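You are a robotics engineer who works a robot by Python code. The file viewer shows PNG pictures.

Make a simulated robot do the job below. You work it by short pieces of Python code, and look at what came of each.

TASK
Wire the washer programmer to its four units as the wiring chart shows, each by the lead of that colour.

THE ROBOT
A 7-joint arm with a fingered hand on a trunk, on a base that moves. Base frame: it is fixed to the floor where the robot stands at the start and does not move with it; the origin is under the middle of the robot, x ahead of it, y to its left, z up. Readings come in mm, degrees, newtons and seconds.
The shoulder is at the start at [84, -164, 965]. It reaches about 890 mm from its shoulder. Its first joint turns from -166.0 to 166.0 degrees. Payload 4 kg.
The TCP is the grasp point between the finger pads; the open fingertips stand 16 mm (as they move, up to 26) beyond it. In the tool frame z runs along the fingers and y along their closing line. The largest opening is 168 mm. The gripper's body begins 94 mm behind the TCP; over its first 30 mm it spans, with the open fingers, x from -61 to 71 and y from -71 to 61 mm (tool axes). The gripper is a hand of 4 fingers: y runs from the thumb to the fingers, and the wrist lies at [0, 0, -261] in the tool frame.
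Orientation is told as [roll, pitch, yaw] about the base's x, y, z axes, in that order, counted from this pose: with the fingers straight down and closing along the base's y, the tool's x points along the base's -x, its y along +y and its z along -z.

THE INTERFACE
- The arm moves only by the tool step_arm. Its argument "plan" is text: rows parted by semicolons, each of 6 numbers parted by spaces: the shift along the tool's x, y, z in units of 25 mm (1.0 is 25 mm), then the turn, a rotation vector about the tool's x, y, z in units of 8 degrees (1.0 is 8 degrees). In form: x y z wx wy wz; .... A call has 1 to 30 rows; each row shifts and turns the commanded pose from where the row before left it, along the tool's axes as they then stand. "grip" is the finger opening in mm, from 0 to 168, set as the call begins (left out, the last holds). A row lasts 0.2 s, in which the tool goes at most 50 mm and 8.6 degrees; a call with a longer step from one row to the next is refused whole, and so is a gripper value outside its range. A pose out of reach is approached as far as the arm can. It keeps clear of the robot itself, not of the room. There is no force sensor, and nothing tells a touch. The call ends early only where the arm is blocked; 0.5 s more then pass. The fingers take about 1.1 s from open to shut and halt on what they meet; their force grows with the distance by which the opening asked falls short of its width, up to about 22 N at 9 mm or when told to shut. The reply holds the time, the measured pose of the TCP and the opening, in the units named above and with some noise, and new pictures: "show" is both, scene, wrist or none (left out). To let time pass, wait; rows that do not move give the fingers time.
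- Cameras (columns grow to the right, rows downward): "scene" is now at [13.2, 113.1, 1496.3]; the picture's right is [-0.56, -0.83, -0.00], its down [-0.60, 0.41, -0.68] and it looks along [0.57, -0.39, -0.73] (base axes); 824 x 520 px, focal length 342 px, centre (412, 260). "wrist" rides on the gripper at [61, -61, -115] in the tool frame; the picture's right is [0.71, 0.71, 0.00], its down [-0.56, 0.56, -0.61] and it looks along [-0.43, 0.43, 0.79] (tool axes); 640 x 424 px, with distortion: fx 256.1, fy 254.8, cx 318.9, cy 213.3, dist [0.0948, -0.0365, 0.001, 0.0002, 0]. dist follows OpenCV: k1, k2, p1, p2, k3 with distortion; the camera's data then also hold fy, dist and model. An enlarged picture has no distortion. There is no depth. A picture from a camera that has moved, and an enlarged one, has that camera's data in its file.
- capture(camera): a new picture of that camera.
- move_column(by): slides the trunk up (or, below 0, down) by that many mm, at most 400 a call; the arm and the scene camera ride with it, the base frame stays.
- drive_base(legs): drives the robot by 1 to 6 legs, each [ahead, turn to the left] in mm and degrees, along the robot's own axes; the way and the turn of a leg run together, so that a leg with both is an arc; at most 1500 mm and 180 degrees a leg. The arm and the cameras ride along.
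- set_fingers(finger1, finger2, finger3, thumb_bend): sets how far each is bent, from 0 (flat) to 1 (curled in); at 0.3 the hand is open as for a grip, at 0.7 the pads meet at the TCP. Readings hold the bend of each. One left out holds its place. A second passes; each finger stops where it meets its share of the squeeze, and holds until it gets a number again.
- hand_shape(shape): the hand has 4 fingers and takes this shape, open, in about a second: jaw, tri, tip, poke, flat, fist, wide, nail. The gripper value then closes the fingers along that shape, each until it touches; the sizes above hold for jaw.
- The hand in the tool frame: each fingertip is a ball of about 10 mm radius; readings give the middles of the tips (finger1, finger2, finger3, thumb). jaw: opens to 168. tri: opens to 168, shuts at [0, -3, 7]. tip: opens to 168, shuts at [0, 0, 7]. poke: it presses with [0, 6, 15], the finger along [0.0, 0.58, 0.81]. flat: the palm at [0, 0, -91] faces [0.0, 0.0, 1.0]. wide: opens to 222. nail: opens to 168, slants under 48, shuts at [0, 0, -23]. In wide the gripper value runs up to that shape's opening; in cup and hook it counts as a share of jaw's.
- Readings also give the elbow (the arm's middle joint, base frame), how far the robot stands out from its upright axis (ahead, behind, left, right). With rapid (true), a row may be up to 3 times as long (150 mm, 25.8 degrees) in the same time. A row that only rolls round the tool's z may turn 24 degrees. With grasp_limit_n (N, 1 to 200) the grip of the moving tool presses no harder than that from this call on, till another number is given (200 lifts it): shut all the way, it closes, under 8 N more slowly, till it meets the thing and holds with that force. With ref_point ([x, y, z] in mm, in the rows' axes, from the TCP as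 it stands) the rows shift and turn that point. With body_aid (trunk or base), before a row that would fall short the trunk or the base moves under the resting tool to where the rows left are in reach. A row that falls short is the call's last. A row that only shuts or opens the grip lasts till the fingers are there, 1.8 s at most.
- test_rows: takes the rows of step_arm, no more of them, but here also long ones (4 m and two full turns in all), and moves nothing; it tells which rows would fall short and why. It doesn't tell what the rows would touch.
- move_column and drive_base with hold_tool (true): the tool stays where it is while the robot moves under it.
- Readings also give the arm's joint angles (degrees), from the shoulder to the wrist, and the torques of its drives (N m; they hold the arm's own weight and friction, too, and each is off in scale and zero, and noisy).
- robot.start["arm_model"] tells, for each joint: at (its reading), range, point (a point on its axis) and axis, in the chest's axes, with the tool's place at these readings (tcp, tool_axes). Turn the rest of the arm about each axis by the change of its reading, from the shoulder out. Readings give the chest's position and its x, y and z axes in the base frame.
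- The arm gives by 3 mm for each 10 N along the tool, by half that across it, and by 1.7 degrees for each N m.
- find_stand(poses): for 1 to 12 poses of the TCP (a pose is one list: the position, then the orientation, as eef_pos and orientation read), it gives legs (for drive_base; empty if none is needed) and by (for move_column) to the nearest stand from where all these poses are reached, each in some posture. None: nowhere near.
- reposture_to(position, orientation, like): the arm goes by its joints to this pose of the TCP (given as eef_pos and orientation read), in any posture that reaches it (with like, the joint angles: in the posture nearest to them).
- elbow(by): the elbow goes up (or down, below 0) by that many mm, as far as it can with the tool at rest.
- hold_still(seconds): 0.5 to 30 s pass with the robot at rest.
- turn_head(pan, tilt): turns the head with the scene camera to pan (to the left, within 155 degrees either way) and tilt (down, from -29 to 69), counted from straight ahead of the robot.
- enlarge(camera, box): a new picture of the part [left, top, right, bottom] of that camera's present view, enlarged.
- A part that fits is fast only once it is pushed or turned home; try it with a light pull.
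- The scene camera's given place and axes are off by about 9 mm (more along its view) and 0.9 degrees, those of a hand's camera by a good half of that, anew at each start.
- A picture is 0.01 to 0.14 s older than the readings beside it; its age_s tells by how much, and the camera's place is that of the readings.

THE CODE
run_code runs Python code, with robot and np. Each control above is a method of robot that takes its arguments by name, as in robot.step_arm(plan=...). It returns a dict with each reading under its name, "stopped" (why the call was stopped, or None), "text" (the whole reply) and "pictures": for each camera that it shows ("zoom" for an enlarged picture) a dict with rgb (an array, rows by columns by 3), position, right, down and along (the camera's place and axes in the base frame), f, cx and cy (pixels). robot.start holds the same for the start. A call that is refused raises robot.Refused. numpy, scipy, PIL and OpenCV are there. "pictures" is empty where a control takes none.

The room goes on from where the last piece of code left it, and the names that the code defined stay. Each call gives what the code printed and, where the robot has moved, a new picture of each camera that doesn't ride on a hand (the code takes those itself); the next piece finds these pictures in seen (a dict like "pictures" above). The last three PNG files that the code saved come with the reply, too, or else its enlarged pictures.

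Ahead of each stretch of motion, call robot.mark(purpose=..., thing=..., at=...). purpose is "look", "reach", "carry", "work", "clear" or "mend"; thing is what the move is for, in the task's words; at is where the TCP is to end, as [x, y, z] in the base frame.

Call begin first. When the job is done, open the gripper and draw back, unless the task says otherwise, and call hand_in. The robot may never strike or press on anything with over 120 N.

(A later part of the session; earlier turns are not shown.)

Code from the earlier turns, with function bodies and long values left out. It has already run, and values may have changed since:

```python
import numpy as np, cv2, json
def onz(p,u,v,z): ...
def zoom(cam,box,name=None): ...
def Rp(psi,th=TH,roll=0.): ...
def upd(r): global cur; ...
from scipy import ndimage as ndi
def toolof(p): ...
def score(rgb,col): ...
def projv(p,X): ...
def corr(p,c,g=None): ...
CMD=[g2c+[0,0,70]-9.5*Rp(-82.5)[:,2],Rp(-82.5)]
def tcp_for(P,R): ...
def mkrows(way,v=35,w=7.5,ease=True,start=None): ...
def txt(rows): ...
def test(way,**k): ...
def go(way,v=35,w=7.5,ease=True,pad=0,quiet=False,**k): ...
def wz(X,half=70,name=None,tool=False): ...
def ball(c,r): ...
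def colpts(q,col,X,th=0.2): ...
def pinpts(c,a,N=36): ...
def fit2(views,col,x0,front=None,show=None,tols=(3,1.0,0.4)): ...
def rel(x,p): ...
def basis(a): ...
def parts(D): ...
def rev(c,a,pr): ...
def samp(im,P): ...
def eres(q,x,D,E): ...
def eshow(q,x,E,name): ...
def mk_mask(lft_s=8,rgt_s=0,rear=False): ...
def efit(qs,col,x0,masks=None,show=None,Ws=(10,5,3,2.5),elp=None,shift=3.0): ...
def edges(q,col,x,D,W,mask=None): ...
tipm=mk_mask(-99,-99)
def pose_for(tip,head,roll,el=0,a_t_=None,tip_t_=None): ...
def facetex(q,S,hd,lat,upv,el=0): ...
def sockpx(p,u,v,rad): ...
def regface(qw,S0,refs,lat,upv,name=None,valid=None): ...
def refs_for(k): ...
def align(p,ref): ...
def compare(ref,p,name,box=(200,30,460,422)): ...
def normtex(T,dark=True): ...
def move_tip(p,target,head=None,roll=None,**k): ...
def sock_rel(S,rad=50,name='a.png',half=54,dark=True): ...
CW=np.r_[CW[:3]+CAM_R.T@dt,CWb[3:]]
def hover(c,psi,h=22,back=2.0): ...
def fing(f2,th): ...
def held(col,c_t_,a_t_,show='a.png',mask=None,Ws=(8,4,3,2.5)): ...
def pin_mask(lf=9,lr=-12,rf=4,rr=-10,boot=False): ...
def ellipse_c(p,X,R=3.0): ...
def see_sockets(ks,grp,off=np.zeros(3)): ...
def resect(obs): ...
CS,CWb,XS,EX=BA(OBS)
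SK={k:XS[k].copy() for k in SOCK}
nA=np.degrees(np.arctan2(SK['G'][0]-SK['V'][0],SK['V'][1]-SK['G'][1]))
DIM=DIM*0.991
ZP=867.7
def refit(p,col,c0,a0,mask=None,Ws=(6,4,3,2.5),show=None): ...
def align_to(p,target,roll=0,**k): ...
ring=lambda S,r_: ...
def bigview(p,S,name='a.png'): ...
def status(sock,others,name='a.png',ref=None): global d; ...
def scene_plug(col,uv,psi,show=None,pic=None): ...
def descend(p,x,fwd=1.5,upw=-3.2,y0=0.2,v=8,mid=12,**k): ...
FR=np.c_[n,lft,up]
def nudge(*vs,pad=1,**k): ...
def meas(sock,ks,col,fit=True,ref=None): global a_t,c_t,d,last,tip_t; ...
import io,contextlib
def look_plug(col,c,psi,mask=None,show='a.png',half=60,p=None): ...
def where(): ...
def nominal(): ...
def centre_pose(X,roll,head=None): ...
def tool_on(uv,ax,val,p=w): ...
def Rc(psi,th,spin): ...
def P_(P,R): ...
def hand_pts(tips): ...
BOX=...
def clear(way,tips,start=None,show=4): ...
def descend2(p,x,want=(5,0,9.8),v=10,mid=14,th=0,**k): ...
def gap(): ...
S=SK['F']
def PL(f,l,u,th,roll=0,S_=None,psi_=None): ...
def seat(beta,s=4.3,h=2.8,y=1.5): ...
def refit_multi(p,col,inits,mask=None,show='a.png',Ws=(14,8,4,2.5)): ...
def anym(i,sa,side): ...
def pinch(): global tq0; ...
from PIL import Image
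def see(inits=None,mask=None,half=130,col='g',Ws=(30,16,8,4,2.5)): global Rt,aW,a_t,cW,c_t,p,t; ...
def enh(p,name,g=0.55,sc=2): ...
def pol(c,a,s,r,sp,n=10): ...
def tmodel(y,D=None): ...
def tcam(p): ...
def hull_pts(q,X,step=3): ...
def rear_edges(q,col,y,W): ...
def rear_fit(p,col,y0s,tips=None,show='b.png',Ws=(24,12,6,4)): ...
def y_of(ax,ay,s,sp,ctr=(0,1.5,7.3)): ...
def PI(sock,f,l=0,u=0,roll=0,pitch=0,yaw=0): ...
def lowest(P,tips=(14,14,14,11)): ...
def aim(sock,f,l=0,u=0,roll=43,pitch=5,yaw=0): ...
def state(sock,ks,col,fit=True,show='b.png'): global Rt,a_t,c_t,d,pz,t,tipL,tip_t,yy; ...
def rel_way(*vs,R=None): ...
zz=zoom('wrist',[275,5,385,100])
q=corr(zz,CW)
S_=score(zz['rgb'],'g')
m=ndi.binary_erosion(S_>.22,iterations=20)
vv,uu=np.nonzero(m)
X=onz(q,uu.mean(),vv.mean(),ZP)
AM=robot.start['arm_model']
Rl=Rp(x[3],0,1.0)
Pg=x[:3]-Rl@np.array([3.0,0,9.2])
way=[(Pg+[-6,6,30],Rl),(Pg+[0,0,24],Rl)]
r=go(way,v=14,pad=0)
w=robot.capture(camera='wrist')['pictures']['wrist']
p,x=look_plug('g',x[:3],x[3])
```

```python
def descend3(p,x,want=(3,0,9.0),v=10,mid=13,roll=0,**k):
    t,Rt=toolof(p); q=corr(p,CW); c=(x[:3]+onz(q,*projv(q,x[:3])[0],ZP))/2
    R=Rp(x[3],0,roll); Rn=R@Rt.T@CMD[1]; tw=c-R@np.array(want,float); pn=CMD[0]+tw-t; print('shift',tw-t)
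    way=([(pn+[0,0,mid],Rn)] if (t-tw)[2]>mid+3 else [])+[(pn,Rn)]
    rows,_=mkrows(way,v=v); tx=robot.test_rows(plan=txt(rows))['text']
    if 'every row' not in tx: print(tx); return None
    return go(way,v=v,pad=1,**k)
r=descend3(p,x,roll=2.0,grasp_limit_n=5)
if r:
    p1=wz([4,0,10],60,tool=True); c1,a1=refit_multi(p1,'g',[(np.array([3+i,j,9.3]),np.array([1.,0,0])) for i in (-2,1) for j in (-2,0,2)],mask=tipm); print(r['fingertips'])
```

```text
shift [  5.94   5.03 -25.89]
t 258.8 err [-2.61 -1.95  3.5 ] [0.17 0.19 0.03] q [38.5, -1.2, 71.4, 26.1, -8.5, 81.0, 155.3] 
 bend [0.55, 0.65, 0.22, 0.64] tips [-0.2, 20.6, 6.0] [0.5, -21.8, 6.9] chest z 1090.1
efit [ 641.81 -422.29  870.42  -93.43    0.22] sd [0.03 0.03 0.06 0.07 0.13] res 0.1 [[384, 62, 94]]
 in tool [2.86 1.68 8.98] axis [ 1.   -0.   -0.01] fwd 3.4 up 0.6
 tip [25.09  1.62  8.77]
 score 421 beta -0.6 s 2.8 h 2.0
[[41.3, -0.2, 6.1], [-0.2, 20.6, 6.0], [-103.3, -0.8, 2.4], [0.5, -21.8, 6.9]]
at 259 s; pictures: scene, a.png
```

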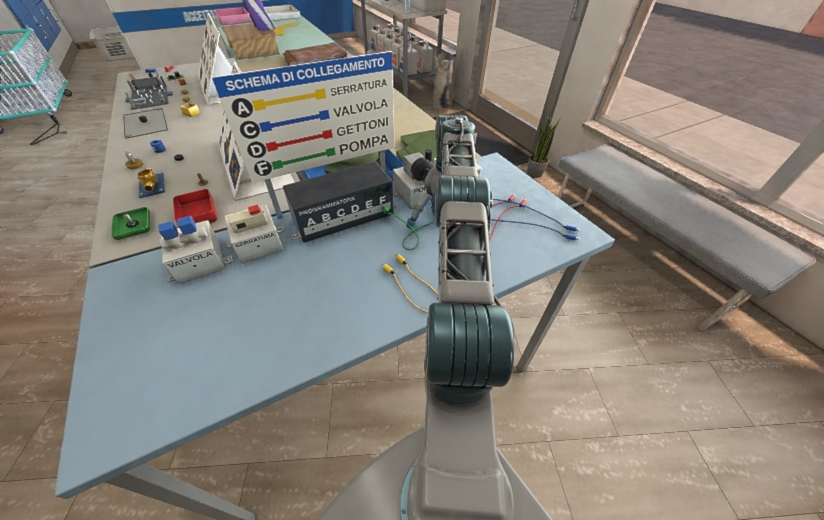

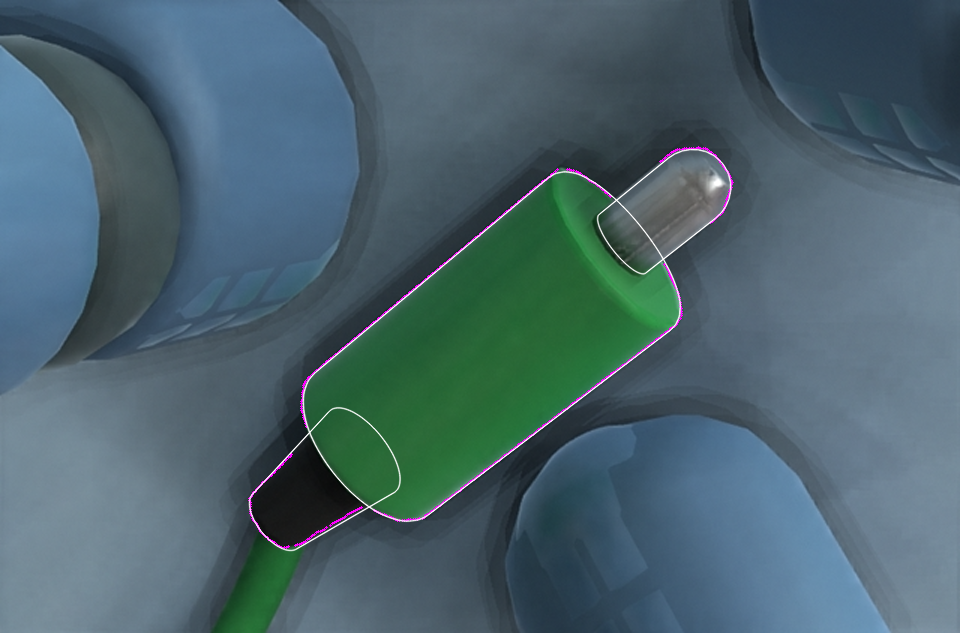

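```python
pinch()
pA=wz([4,0,10],60,tool=True); c_t,a_t=refit_multi(pA,'g',[(c1,a1)],mask=tipm)
YW=22
def TL(f,l,u,th,yw=None,S_=None): 
    return PL(f,l,u,th,S_=S_,psi_=nA+(YW if yw is None else yw))
P0=FR.T@(CMD[0]+7*CMD[1][:,2]-S); print(P0)
wayU=[TL(P0[0]-12,P0[1]+15,15,2,-80),TL(-105,-100,55,6,-45),TL(-70,-50,95,12,-5),TL(-20,-22,104,15),TL(9.5,-10,100,15)]
clear(wayU,[42,14,105,14],show=5,start=(CMD[0]+[0,0,20],CMD[1])); test(wayU,v=22,w=8)
```

```text
bend [0.55, 0.64, 0.22, 0.67] [ 0.1 22.3  5.6] [  0.1 -17.4   8.4] dist 39.8 dq [ 1.7   0.78  1.09  0.86  0.05  0.58 -0.03] None
260.4 [0.55, 0.64, 0.22, 0.67] [0.6, 20.7, 7.4] [0.1, -17.4, 8.4] 38.1
260.9 [0.55, 0.64, 0.22, 0.67] [0.6, 20.7, 7.4] [0.1, -17.4, 8.4] 38.1
261.4 [0.55, 0.64, 0.22, 0.67] [0.6, 20.7, 7.4] [0.1, -17.4, 8.4] 38.1
efit [ 643.67 -423.11  869.74  -93.33    0.38] sd [0.03 0.03 0.06 0.07 0.14] res 0.12 [[385, 62, 87]]
 in tool [3.18 2.67 9.34] axis [ 1.   -0.   -0.01] fwd 3.9 up 0.6
 tip [25.41  2.62  9.09]
 score 412 beta -0.7 s 3.2 h 2.4
[ -77.79 -148.03  -32.69]
clear: [(11.5, 'prog', 'f2tip', 1.0), (17.1, 'inlet', 'th', 0.02), (17.3, 'P', 'th', 0.02), (19.2, 'pump', 'cam', 0.03), (21.9, 'table', 'f2tip', 0.02)]
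18 rows: would fall short: row 16, 17, 18 (row 16: the arm can't take that pose from this posture; short by 14.0 mm and 6.0 degrees; no clear posture reaches the last pose from here; it does with the base 100.0 mm ahead and 0.0 to the left; it does with the tool turned by [4.0, -14.0, 0.0] degrees about the base axes; with body_aid the robot looks for a place from which the rows are in reach)
fingertips at the last pose, as now bent (base frame): [[783.0, -278.0, 1013.0], [752.0, -310.0, 1001.0], [648.0, -318.0, 980.0], [741.0, -272.0, 1001.0]]
at 261 s; pictures: scene, a.png
```

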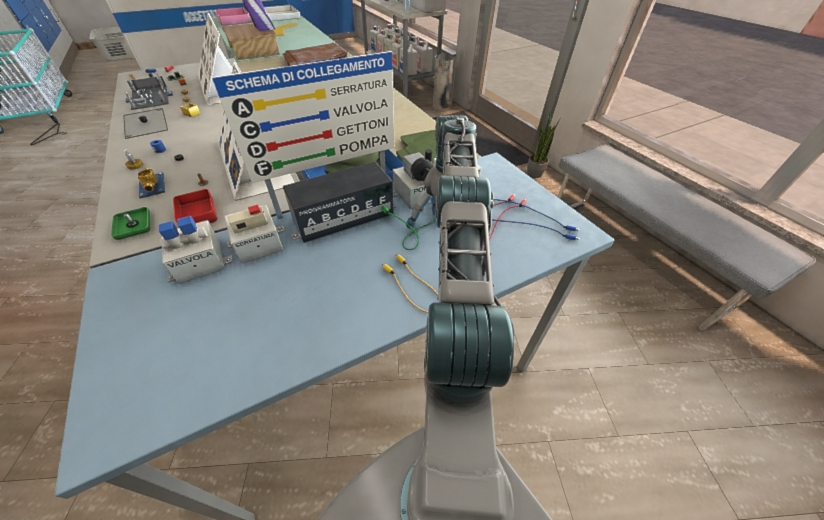

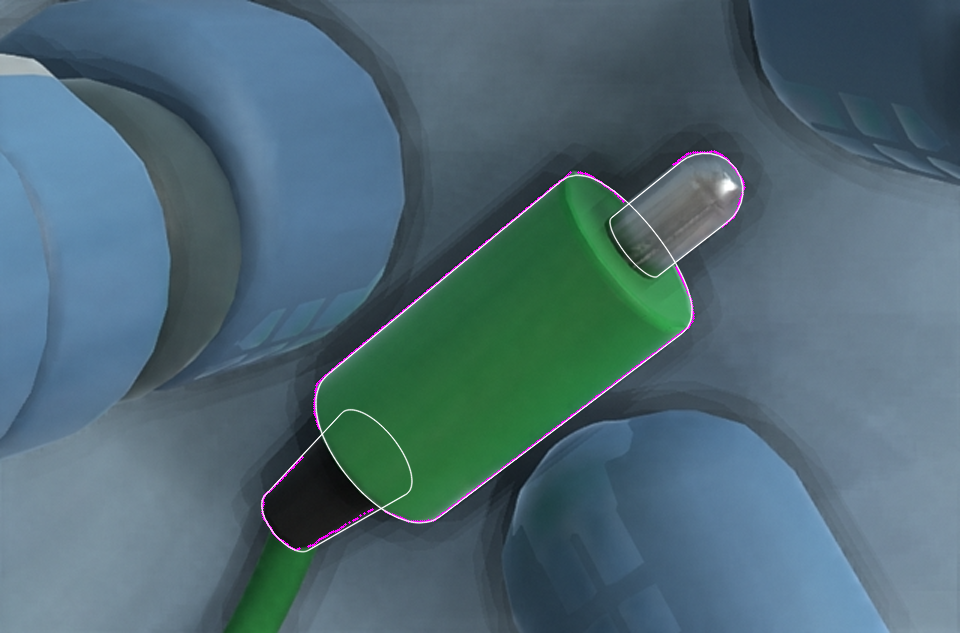

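```python
r=nudge((0,0,2.0),pad=2); print(gap())
if gap()>31: pinch()
pA=wz([4,0,10],60,tool=True); c_t,a_t=refit_multi(pA,'g',[(c1,a1)],mask=tipm)
for th0 in (20,24):
    wayU=[TL(P0[0]-12,P0[1]+15,15,2,-80),TL(-105,-100,55,8,-45),TL(-70,-50,95,th0-4,-5),TL(-20,-22,104,th0),TL(9.5,-10,100,th0),TL(12,-10,83,th0+3)]
    test(wayU,v=22,w=8)
```

```text
t 262.1 None err [-3.12 -1.05  0.9 ] tips [0.6, 20.7, 7.4] [0.2, -17.5, 7.6] dq [ 1.36  0.75 -0.03 -0.27  0.11  0.52 -0.02]
38.202617711355856
bend [0.55, 0.65, 0.22, 0.68] [ 0.6 20.3  6.5] [ -0.3 -12.5   6.3] dist 32.8 dq [-0.59 -0.67 -0.45 -0.79  0.07 -0.52 -0.1 ] None
263.5 [0.55, 0.65, 0.22, 0.68] [0.1, 19.5, 5.3] [-0.3, -12.5, 6.3] 32.0
264.0 [0.55, 0.65, 0.22, 0.68] [0.1, 19.5, 5.3] [-0.3, -12.5, 6.3] 32.0
264.6 [0.55, 0.65, 0.22, 0.68] [0.1, 19.5, 5.3] [-0.3, -12.5, 6.3] 32.0
efit [ 642.59 -422.35  871.41  -93.3     1.23] sd [0.04 0.04 0.08 0.07 0.14] res 0.24 [[282, 63, 83]]
 in tool [3.9  1.71 8.62] axis [ 1.   -0.01 -0.03] fwd 3.9 up 1.6
 tip [26.12  1.58  7.99]
 score 292 beta -1.6 s 3.8 h 1.7
19 rows: would fall short: row 17 (row 17: the arm can't take that pose from this posture; short by 11.0 mm and 1.0 degrees; another posture of the arm reaches the last pose; with body_aid the robot looks for a place from which the rows are in reach)
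fingertips at the last pose, as now bent (base frame): [[784.0, -279.0, 1001.0], [753.0, -309.0, 985.0], [654.0, -317.0, 949.0], [744.0, -278.0, 986.0]]
19 rows: every row is in reach
fingertips at the last pose, as now bent (base frame): [[783.0, -280.0, 1004.0], [754.0, -309.0, 985.0], [657.0, -317.0, 942.0], [744.0, -279.0, 985.0]]
at 265 s; pictures: scene, a.png
```

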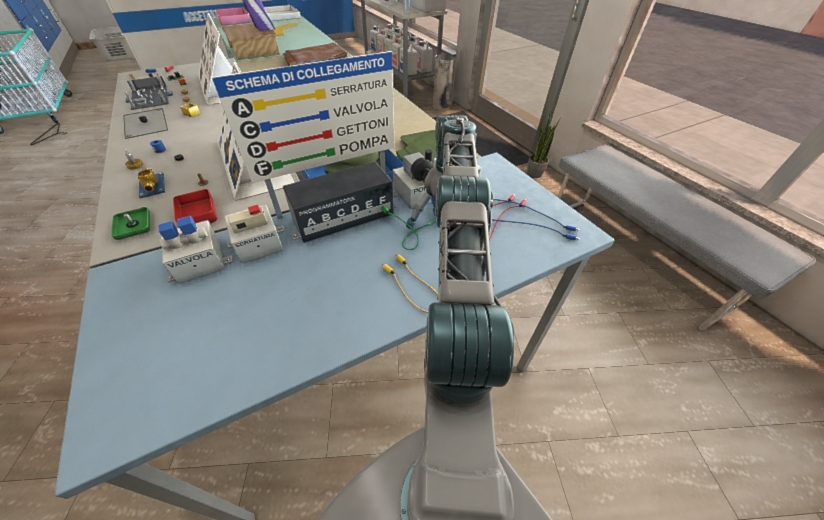

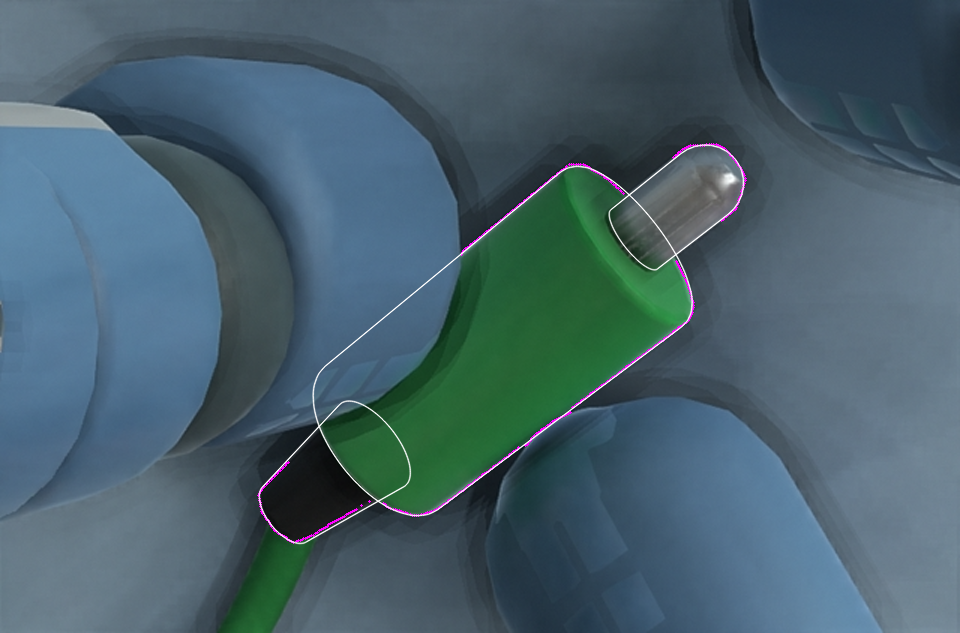

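```python
r=nudge((0,0,1.3),pad=1); print(gap())
if gap()>30.3: fing(0.74,0.74)
if gap()>30.3: r=upd(robot.hold_still(seconds=0.5)); print(r['fingertips'],gap())
pA=wz([4,0,10],60,tool=True); c_t,a_t=refit_multi(pA,'g',[(c_t,a_t)],mask=tipm)
```

```text
t 265.1 None err [-1.45  0.31  0.8 ] tips [-0.9, 18.6, 6.9] [-0.3, -12.5, 6.3] dq [ 0.13  0.05 -1.9  -0.68 -0.07 -0.36 -0.03]
31.111573409263634
bend [0.55, 0.65, 0.22, 0.69] [-0.9 18.6  6.9] [-0.2 -8.2  6.2] dist 26.8 dq [ 0.22  0.   -1.34 -0.73 -0.06 -0.26  0.03] None
efit [ 642.59 -423.76  868.93  -93.88    0.75] sd [0.04 0.03 0.07 0.09 0.15] res 0.26 [[275, 62, 71]]
 in tool [4.53 3.01 9.98] axis [ 1.    0.01 -0.02] fwd 5.3 up 1.1
 tip [26.75  3.13  9.51]
 score 289 beta -1.2 s 4.5 h 3.1
at 266 s; pictures: scene, a.png
```

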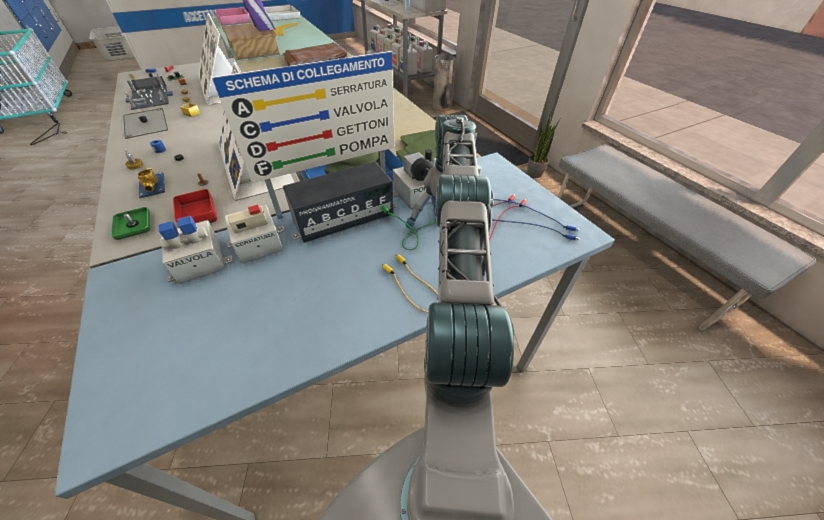

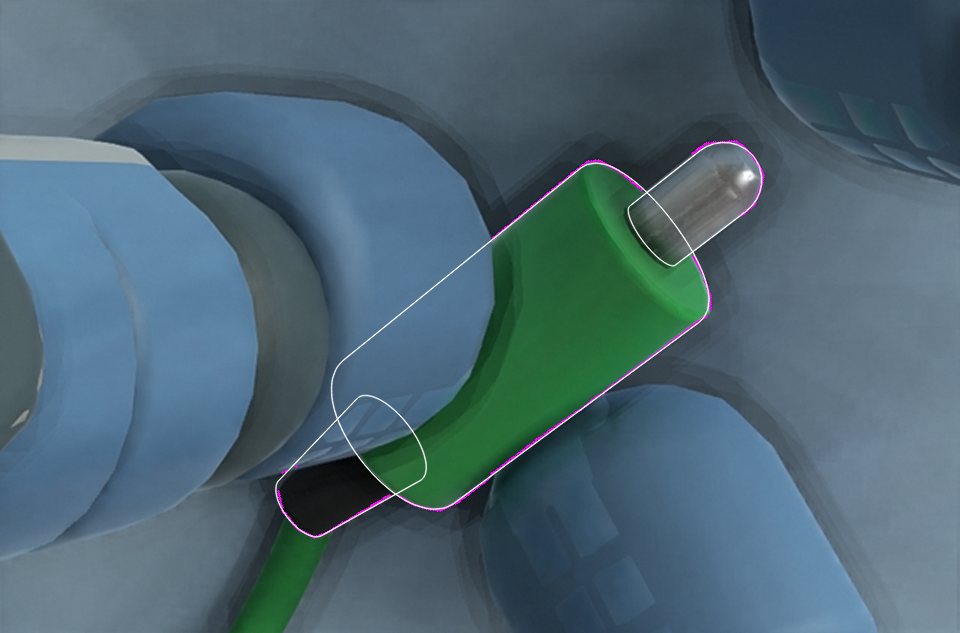

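```python
th0=24
wayU=[TL(P0[0]-12,P0[1]+15,15,2,-80),TL(-105,-100,55,8,-45),TL(-70,-50,95,th0-4,-5),TL(-20,-22,104,th0),TL(9.5,-10,100,th0)]
robot.mark(purpose='carry',thing='green lead, plug for POMPA',at=list(map(float,wayU[-1][0])))
nudge((0,0,4),(-1,1,8),(-2,2,10),pad=0)
pA=wz([4,0,10],60,tool=True); c_t,a_t=refit_multi(pA,'g',[(c_t,a_t)],mask=tipm)
if c_t[2]<13 and gap()>24:
    r=go(wayU,v=22,w=8,pad=0); t,Rt=toolof(pA); cW=CMD[0]+CMD[1]@c_t; aW=CMD[1]@a_t
    see(mask=tipm,half=100)
    w=robot.capture(camera='wrist')['pictures']['wrist']; Image.fromarray(w['rgb']).resize((1280,848),Image.LANCZOS).save('a.png')
```

```text
t 267.1 None err [-3.82 -1.2   1.9 ] tips [-0.9, 18.6, 6.9] [-0.2, -8.2, 6.2] dq [ 0.18 -0.02 -1.3  -1.07 -0.07 -0.24  0.01]
efit [ 636.96 -420.14  889.71  -95.13    0.57] sd [0.06 0.04 0.12 0.1  0.2 ] res 0.35 [[271, 50, 71]]
 in tool [ 4.02  4.2  12.31] axis [ 1.    0.03 -0.02] fwd 6.6 up -0.9
 tip [26.24  4.79 11.88]
 score 269 beta -1.1 s 3.9 h 5.4
t 271.0 err [-2.39 -1.59  0.01] [-0.08  0.29 -0.04] q [36.7, -3.6, 53.3, 38.7, -45.5, 64.9, 86.2] 
 bend [0.55, 0.67, 0.22, 0.72] tips [-0.3, 16.0, 6.0] [0.4, -7.3, 6.8] chest z 1091.1
efit [ 731.5  -245.61 1099.17   61.89   64.04] sd [ 2.44  0.82  4.58 11.99  8.38] res 0.57 [[4, 12, 0]]
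 in tool [ 39.22 -46.52 -82.68] axis [ 0.64 -0.31 -0.7 ] fwd -35.7 up 91.1
 tip [ 53.49 -53.44 -98.25]
 score 1 beta -47.5 s 92.6 h -31.7
centre [-10.86  31.83 198.27] axis [0.17 0.4  0.9 ] pinch [  6.64 -11.42 100.46]
at 271 s; pictures: scene, b.png, a.png
```

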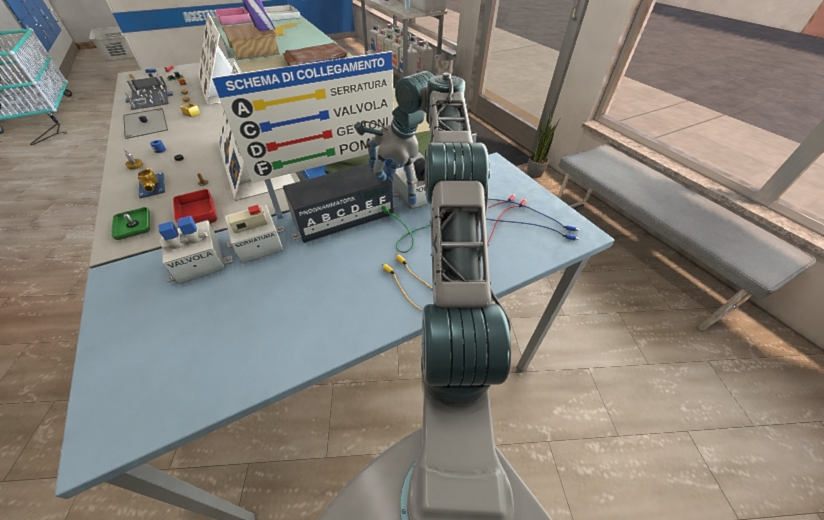

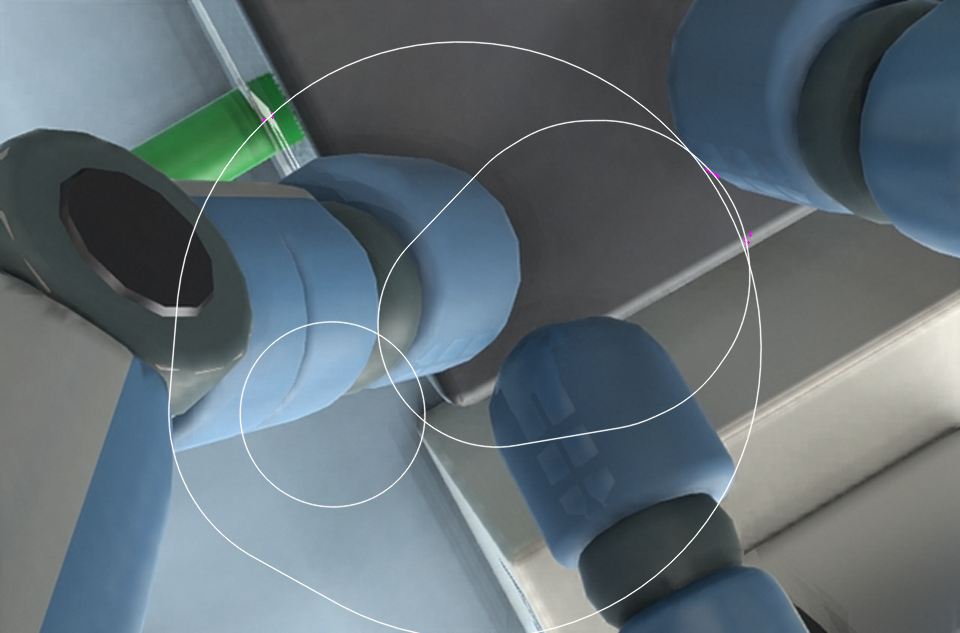

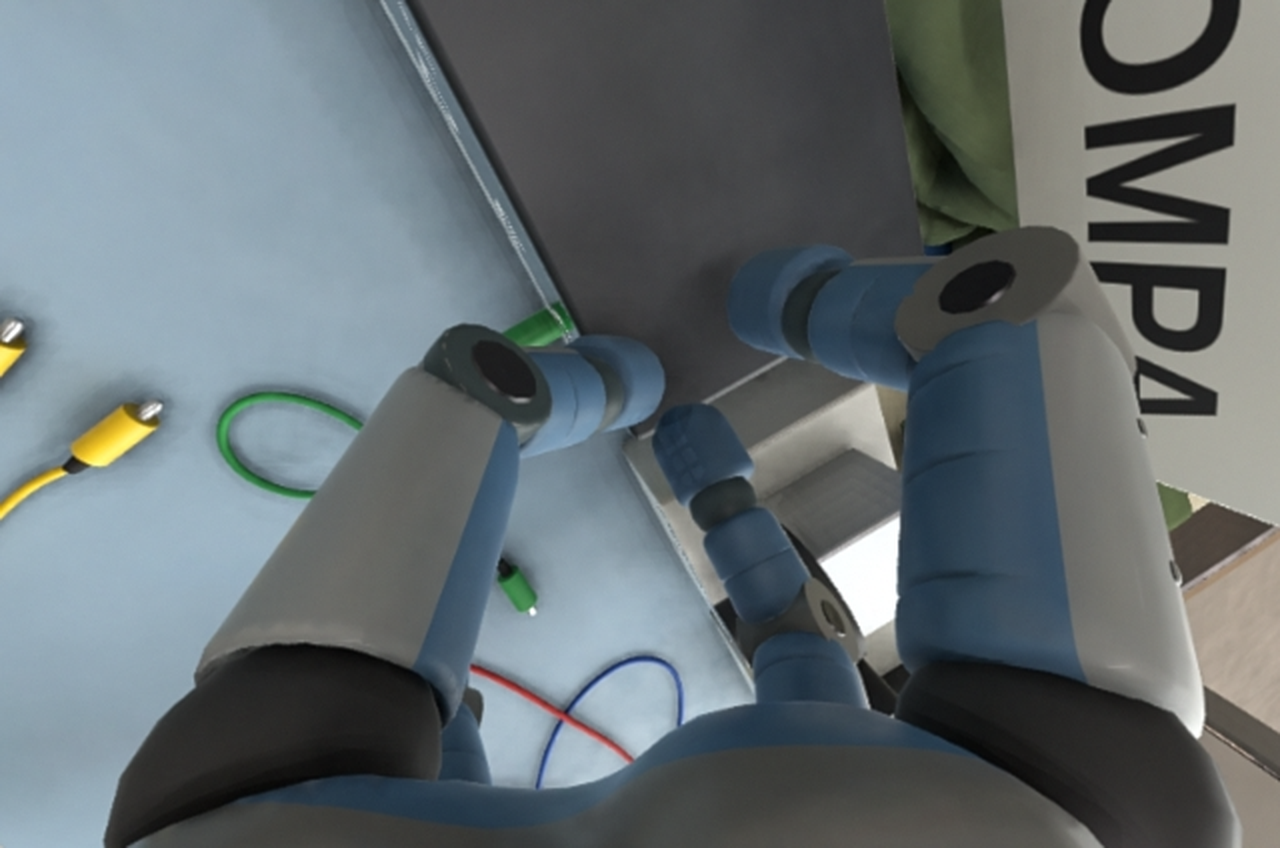

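```python
def find(col,box,cam='wrist',psi=0,er=12,show='a.png'):
    zz=zoom(cam,box); q=corr(zz,CW if cam=='wrist' else CS); S_=score(zz['rgb'],col); m=ndi.binary_erosion(S_>.22,iterations=er); lab,k=ndi.label(m)
    big=1+np.argmax(ndi.sum(m,lab,range(1,k+1))); vv,uu=np.nonzero(lab==big); X=onz(q,uu.mean(),vv.mean(),ZP); best=None
    for dp in (-20,0,20):
        try:
            with contextlib.redirect_stdout(io.StringIO()): y=efit([q],col,np.r_[X,psi+dp,0],[tipm],Ws=(20,10,5,2.5),elp=(0,.03))
            E=edges(q,col,y,DIM,3,tipm); sc=(np.abs(eres(q,y,DIM,E))<.6).sum()
        except Exception as e: continue
        if best is None or sc>best[0]: best=(sc,y)
    y=efit([q],col,best[1],[tipm],Ws=(3,2.5),elp=(0,.03),show=[show]); c=onz(q,*projv(q,y[:3])[0],ZP); print('on table',c,'heading %.1f'%y[3],'rel F',FR.T@(c-S)); return c,y[3]
cg,psi=find('g',[220,268,300,321],psi=-90)
```

```text
efit [ 630.41 -403.64  867.7   -98.37    0.  ] sd [0.07 0.13 0.18 0.05 0.02] res 0.17 [[275, 28, 34]]
on table [ 630.41 -403.64  867.7 ] heading -98.4 rel F [ -96.17 -135.25  -33.2 ]
at 271 s; pictures: a.png
```

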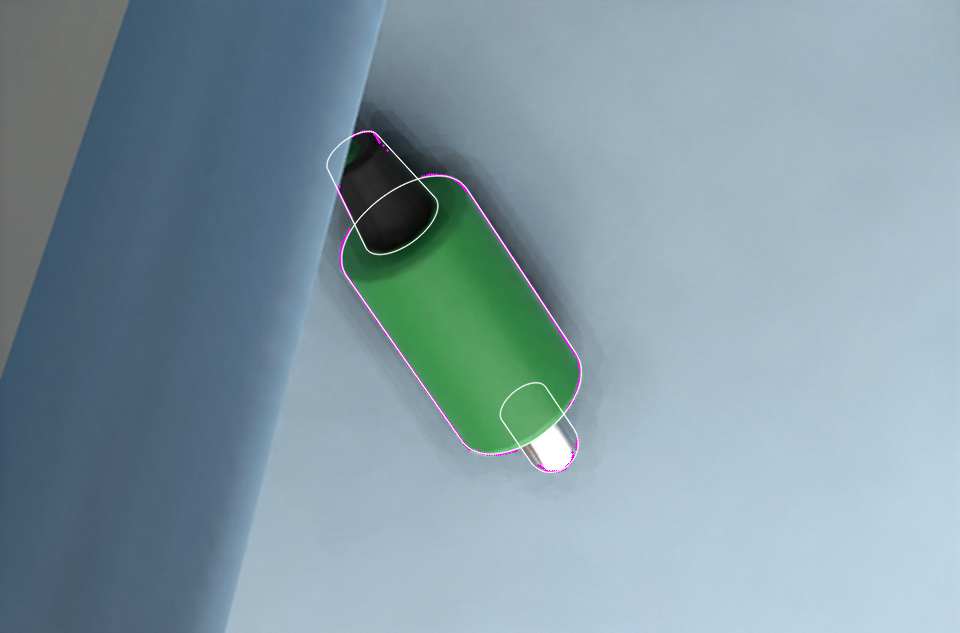

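```python
Rl=Rp(psi,0); Pg=cg-Rl@np.array([3.0,0,9.2])
robot.mark(purpose='mend',thing='green lead, plug for POMPA',at=list(map(float,Pg)))
way0=[TL(-20,-22,104,th0)]
way=[TL(-70,-50,92,th0-4,-5),TL(-102,-105,45,8,-55),(Pg+[0,0,24],Rl)]
clear(way0+way,[42,22,105,22],show=5); test(way0+way,v=25,w=8.3)
r=go(way0,v=25,ease=False,grasp_limit_n=200)
r=upd(robot.set_fingers(finger2=0.645,thumb_bend=0.645)); print(r['fingertips'])
r=go(way,v=25,w=8.3,pad=0)
p,x=look_plug('g',cg,psi)
```

```text
clear: [(12.2, 'prog', 'f2tip', 0.02), (23.1, 'table', 'f1tip', 1.0), (27.3, 'inlet', 'th', 0.97), (27.5, 'P', 'th', 1.0), (27.7, 'prog', 'f2', 0.02)]
17 rows: every row is in reach
fingertips at the last pose, as now bent (base frame): [[622.0, -441.0, 896.0], [612.0, -398.0, 896.0], [643.0, -298.0, 900.0], [636.0, -402.0, 896.0]]
t 271.8 err [-3.76 -0.7   0.41] [-0.23  0.14 -0.12] q [47.7, -16.5, 44.0, 54.5, -36.0, 59.8, 77.6] 
 bend [0.55, 0.67, 0.22, 0.72] tips [-0.3, 16.0, 6.0] [0.4, -7.3, 6.8] chest z 1090.9
[[41.3, -0.2, 6.1], [0.7, 22.1, 5.7], [-103.3, -0.8, 2.4], [-0.4, -21.5, 5.6]]
t 276.3 err [-2.35  0.17  1.4 ] [-0.08  0.11  0.07] q [38.7, -4.1, 59.1, 44.5, 0.7, 76.5, 153.5] 
 bend [0.55, 0.64, 0.22, 0.64] tips [0.7, 22.1, 5.7] [-0.4, -21.5, 5.6] chest z 1090.8
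efit [ 633.14 -405.78  870.41  -98.29   -0.  ] sd [0.04 0.04 0.11 0.05 0.03] res 0.13 [[287, 53, 0]]
 in tool [ 3.14 -5.42 32.77] axis [ 1. -0.  0.] fwd 20.4 up -16.0
at 276 s; pictures: scene, a.png
```

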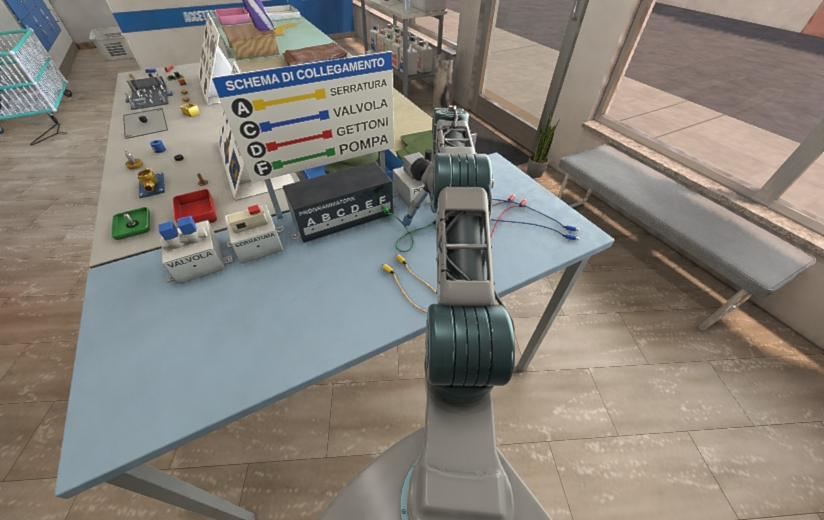

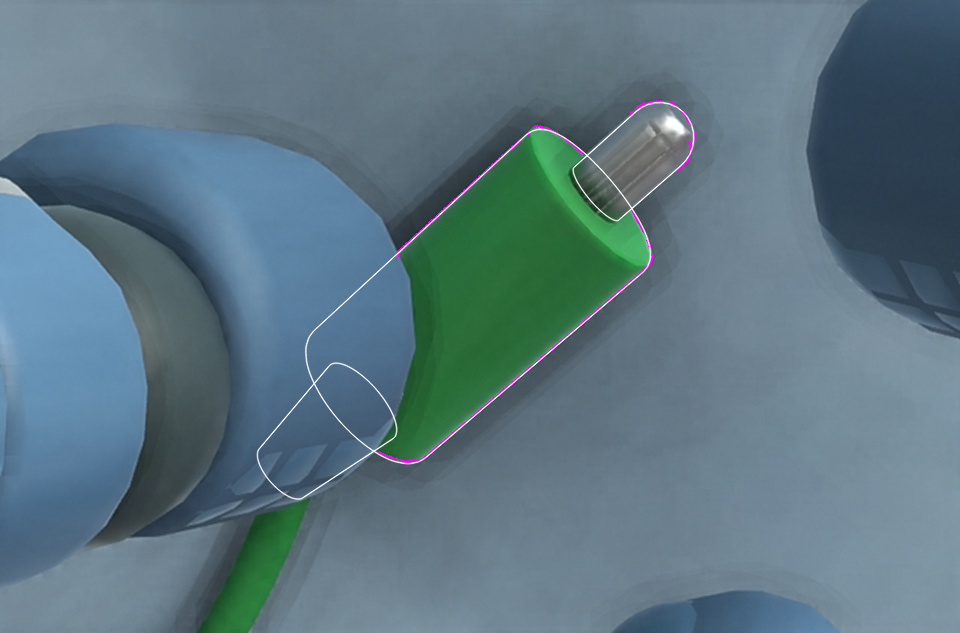

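```python
def descend3(p,x,want=(3,0,8.4),v=10,mid=13,roll=0,**k):
    t,Rt=toolof(p); c=x[:3]
    R=Rp(x[3],0,roll); Rn=R@Rt.T@CMD[1]; tw=c-R@np.array(want,float); pn=CMD[0]+tw-t; print('shift',tw-t)
    way=([(pn+[0,0,mid],Rn)] if (t-tw)[2]>mid+3 else [])+[(pn,Rn)]
    rows,_=mkrows(way,v=v); tx=robot.test_rows(plan=txt(rows))['text']
    if 'every row' not in tx: print(tx); return None
    return go(way,v=v,pad=1,**k)
robot.mark(purpose='reach',thing='green lead, plug for POMPA',at=list(map(float,Pg)))
r=descend3(p,x,want=(3,-0.7,8.4))
p1=wz([4,0,10],60,tool=True); c1,a1=refit_multi(p1,'g',[(np.array([3+i,j,9.3]),np.array([1.,0,0])) for i in (-2,1) for j in (-2,0,2)],mask=tipm,show='b.png'); print(r['fingertips'])
if c1[2]<10 and abs(c1[1])<3 and 1<c1[0]<5.5:
    tq0=np.array(cur['joint torques']); fing(0.683,0.683)
    pA=wz([4,0,10],60,tool=True); c_t,a_t=refit_multi(pA,'g',[(c1,a1)],mask=tipm)
```

```text
shift [  4.58  -0.88 -24.38]
t 277.4 err [-1.62  0.35  0.58] [ 0.02  0.31 -0.05] q [38.2, -3.4, 62.6, 42.7, 0.1, 74.9, 154.0] 
 bend [0.55, 0.64, 0.21, 0.64] tips [0.7, 22.1, 5.7] [-0.4, -21.5, 5.6] chest z 1090.8
efit [ 633.49 -404.81  871.36  -99.25    6.3 ] sd [0.03 0.03 0.06 0.06 0.11] res 0.18 [[388, 65, 80]]
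 in tool [ 2.45 -0.73  7.88] axis [ 0.99  0.02 -0.11] fwd 2.4 up 1.1
 tip [24.54 -0.37  5.41]
 score 426 beta -6.4 s 2.3 h 1.1
[[41.3, -0.2, 6.1], [0.7, 22.1, 5.7], [-104.8, 0.5, 0.8], [-0.4, -21.5, 5.6]]
bend [0.55, 0.69, 0.21, 0.66] [-0.1 11.2  7.2] [ -0.3 -18.9   6. ] dist 30.1 dq [-0.58 -0.32  0.29 -0.06  0.   -0.18  0.04] None
efit [ 630.35 -401.48  862.86 -105.81  -15.93] sd [1.5  1.27 3.64 1.04 2.8 ] res 0.25 [[50, 29, 0]]
 in tool [-1.06  2.96 15.34] axis [0.95 0.12 0.27] fwd 5.1 up -6.6
 tip [20.14  5.73 21.42]
 score 52 beta 16.0 s 1.3 h 8.3
at 279 s; pictures: scene, b.png, a.png
```

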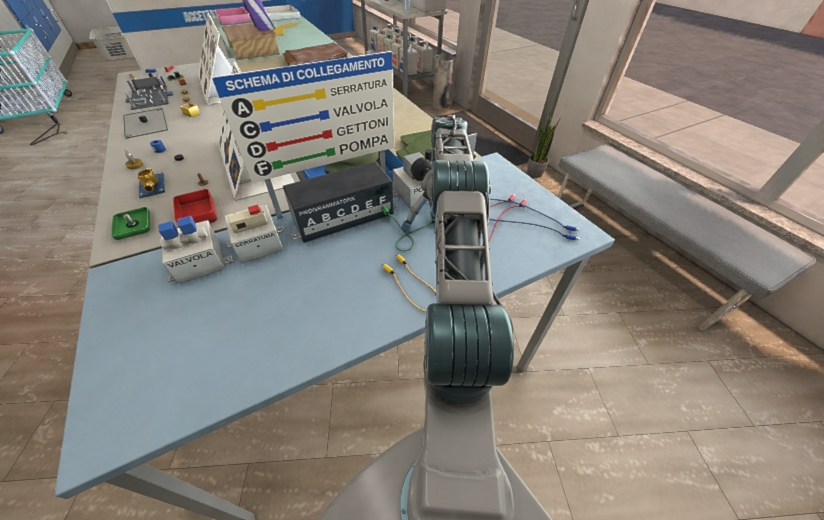

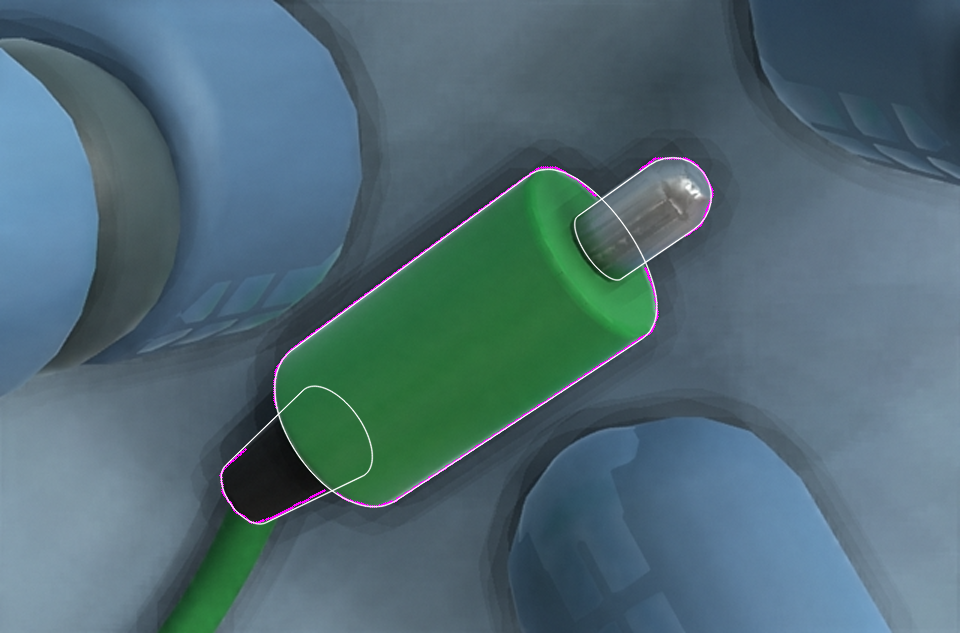

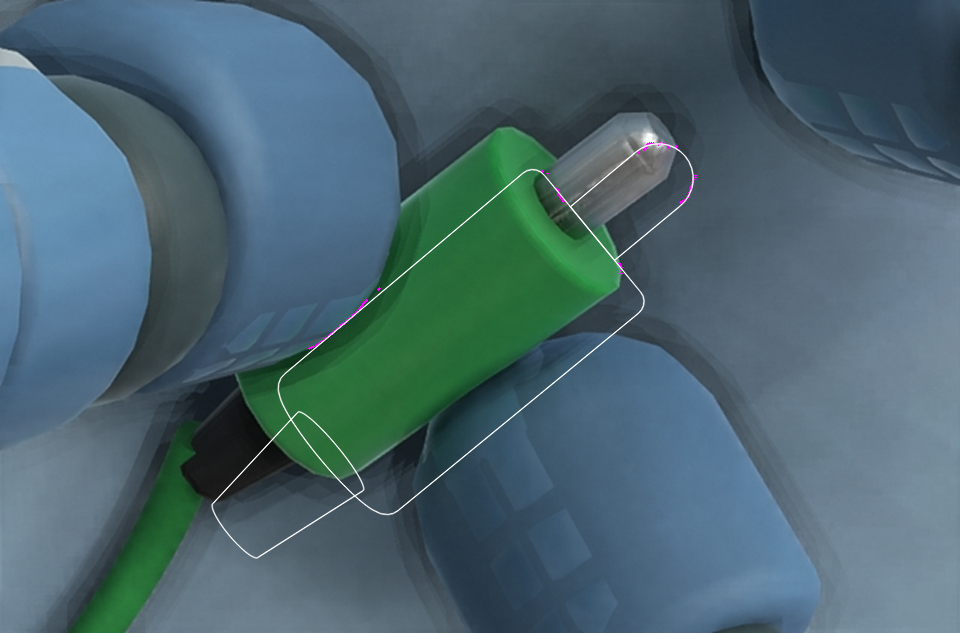

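```python
def fitp(col,c0,a0,p_=None,show='a.png'):
    global c_t,a_t,pA
    pA=p_ or wz([4,0,10],60,tool=True)
    c_t,a_t=refit_multi(pA,col,[(np.array(c0)+[0,j,0],np.array(a0,float)) for j in (0,-2,2,-4,4)],mask=tipm,show=show)
fitp('g',c1+[0,-3,0],a1,pA); print(cur['fingertips'],np.array(cur['eef_pos'])-CMD[0])
```

```text
efit [ 637.37 -405.97  869.79 -100.51    2.44] sd [0.03 0.04 0.07 0.08 0.13] res 0.29 [[282, 64, 60]]
 in tool [ 2.35 -4.63  8.39] axis [ 1.    0.04 -0.04] fwd 2.6 up 0.7
 tip [24.55 -3.79  7.41]
 score 272 beta -2.5 s 2.3 h 1.5
[[41.3, -0.2, 6.1], [-0.1, 11.2, 7.2], [-104.8, 0.5, 0.8], [-0.3, -18.9, 6.0]] [-1.52  0.05  0.98]
at 279 s; pictures: a.png
```

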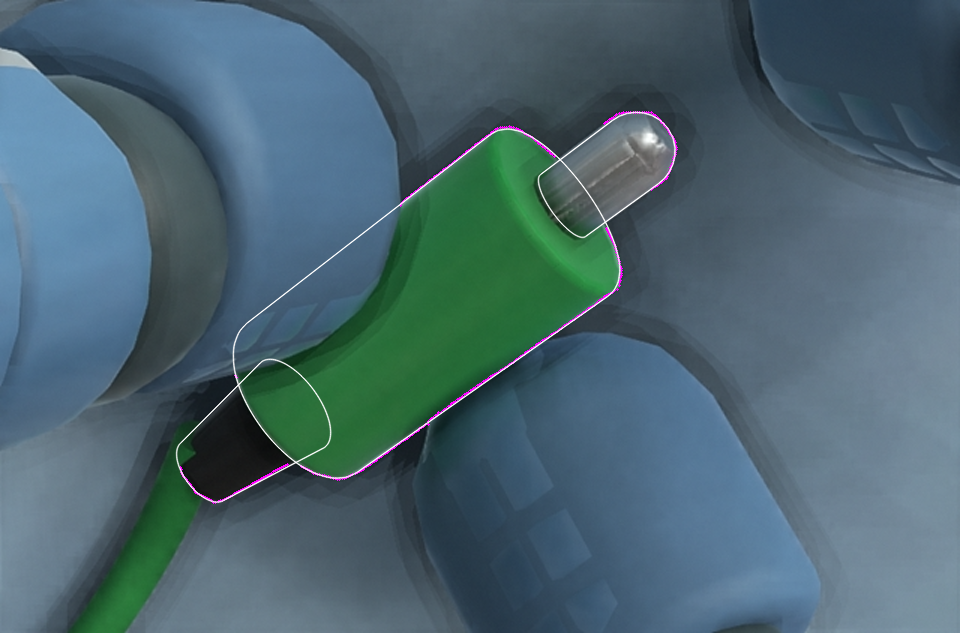

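```python
robot.mark(purpose='carry',thing='green lead, plug for POMPA',at=list(map(float,wayU[-1][0])))
nudge((0,0,3),(0,0,5),(-1,1,8),pad=0); print(gap())
fitp('g',c_t+[0,0,1],a_t)
```

```text
t 279.8 None err [-3.04 -0.03  1.88] tips [-0.1, 14.4, 6.8] [0.5, -12.8, 7.7] dq [-0.36 -0.72 -0.25 -0.63  0.19 -0.03  0.03]
27.221498856602295
efit [ 632.77 -402.75  871.59 -100.81    3.62] sd [0.05 0.07 0.1  0.15 0.31] res 0.06 [[172, 31, 8]]
 in tool [ 1.43 -0.62 23.16] axis [ 1.    0.04 -0.06] fwd 12.4 up -10.4
 tip [23.59  0.37 21.74]
 score 183 beta -3.7 s 0.4 h 16.2
at 280 s; pictures: scene, a.png
```

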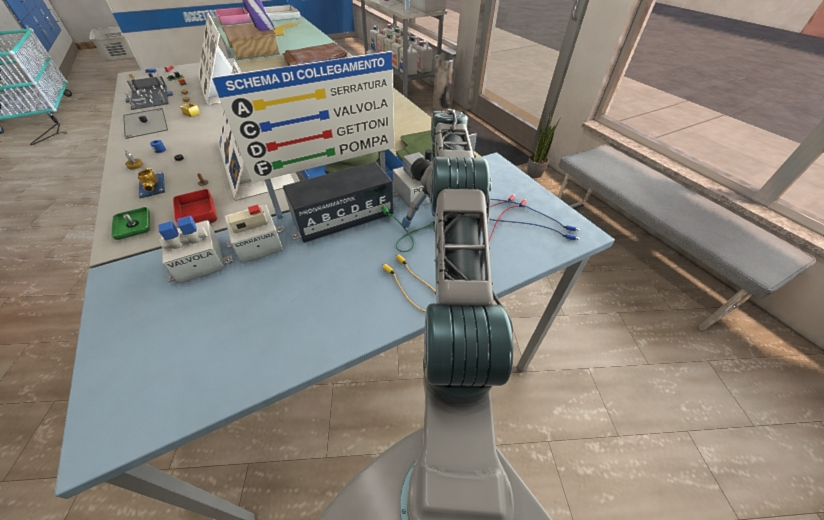

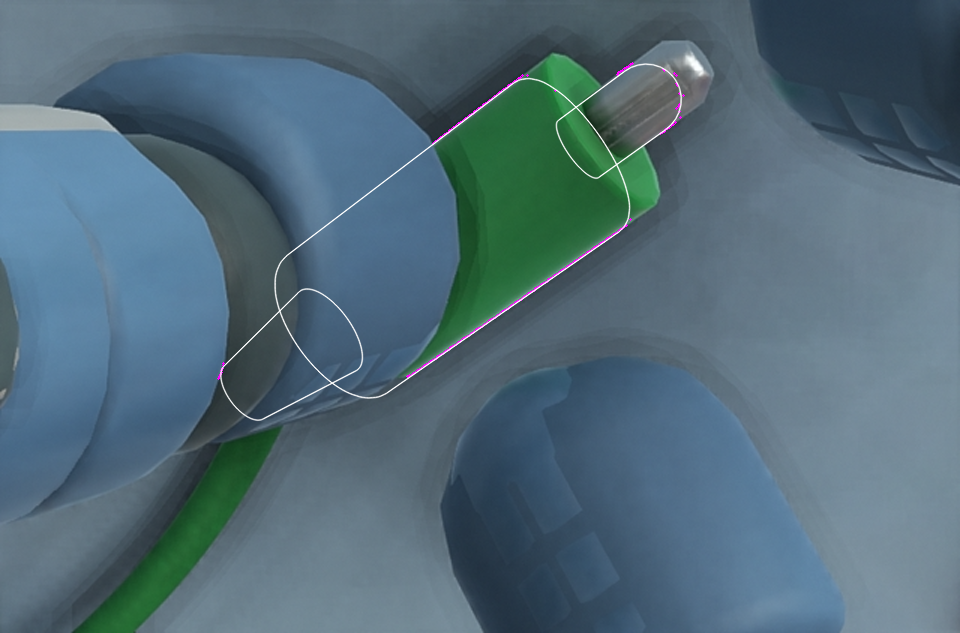

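```python
robot.mark(purpose='mend',thing='green lead, plug for POMPA',at=list(map(float,Pg)))
r=upd(robot.set_fingers(finger2=0.648,thumb_bend=0.648)); print(r['fingertips'])
p,x=look_plug('g',np.array([633,-405,869.]),-100)
```

```text
[[41.3, -0.2, 6.1], [0.1, 22.4, 7.3], [-104.4, 0.3, 1.4], [-0.7, -22.4, 6.9]]
efit [ 632.45 -405.9   871.41 -100.84    3.43] sd [0.03 0.04 0.08 0.08 0.15] res 0.19 [[319, 60, 84]]
 in tool [ 4.42 -0.75 23.25] axis [ 1.    0.04 -0.06] fwd 14.6 up -8.4
at 281 s; pictures: scene, a.png
```

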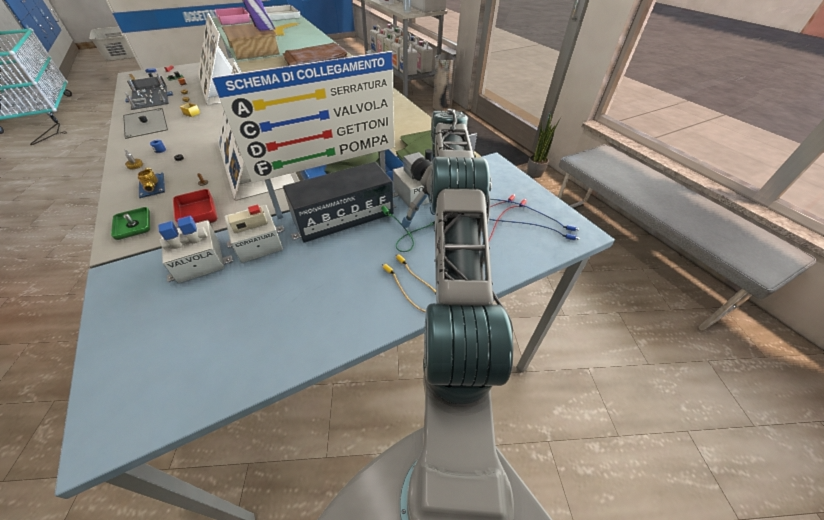

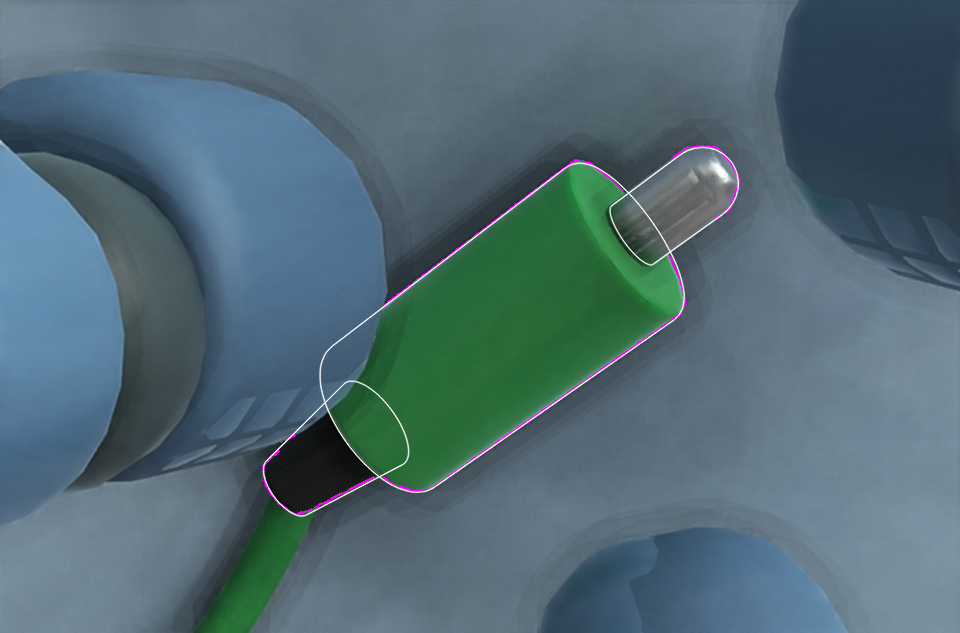

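```python
robot.mark(purpose='reach',thing='green lead, plug for POMPA',at=list(map(float,Pg)))
r=descend3(p,x,want=(3.2,0,10.0),grasp_limit_n=5)
fitp('g',[3,0,9],[1,0,-.08],show='b.png')
zf=c_t[2]+13.2*max(0,-a_t[2]); print('flat-equivalent z',zf)
```

```text
shift [  0.66  -1.32 -13.25]
t 281.5 err [-2.58 -0.02  0.73] [0.21 0.5  0.01] q [37.6, -2.5, 62.6, 42.1, -0.3, 75.5, 156.7] 
 bend [0.55, 0.64, 0.22, 0.64] tips [0.1, 22.4, 7.3] [-0.7, -22.4, 6.9] chest z 1090.8
efit [ 633.03 -406.06  870.26 -100.87    6.16] sd [0.02 0.03 0.06 0.06 0.1 ] res 0.14 [[385, 65, 87]]
 in tool [ 3.62  0.02 10.01] axis [ 0.99 -0.   -0.11] fwd 4.7 up 0.4
 tip [25.72  0.01  7.57]
 score 420 beta -6.3 s 3.3 h 3.4
flat-equivalent z 11.4524671666468
at 282 s; pictures: scene, b.png
```

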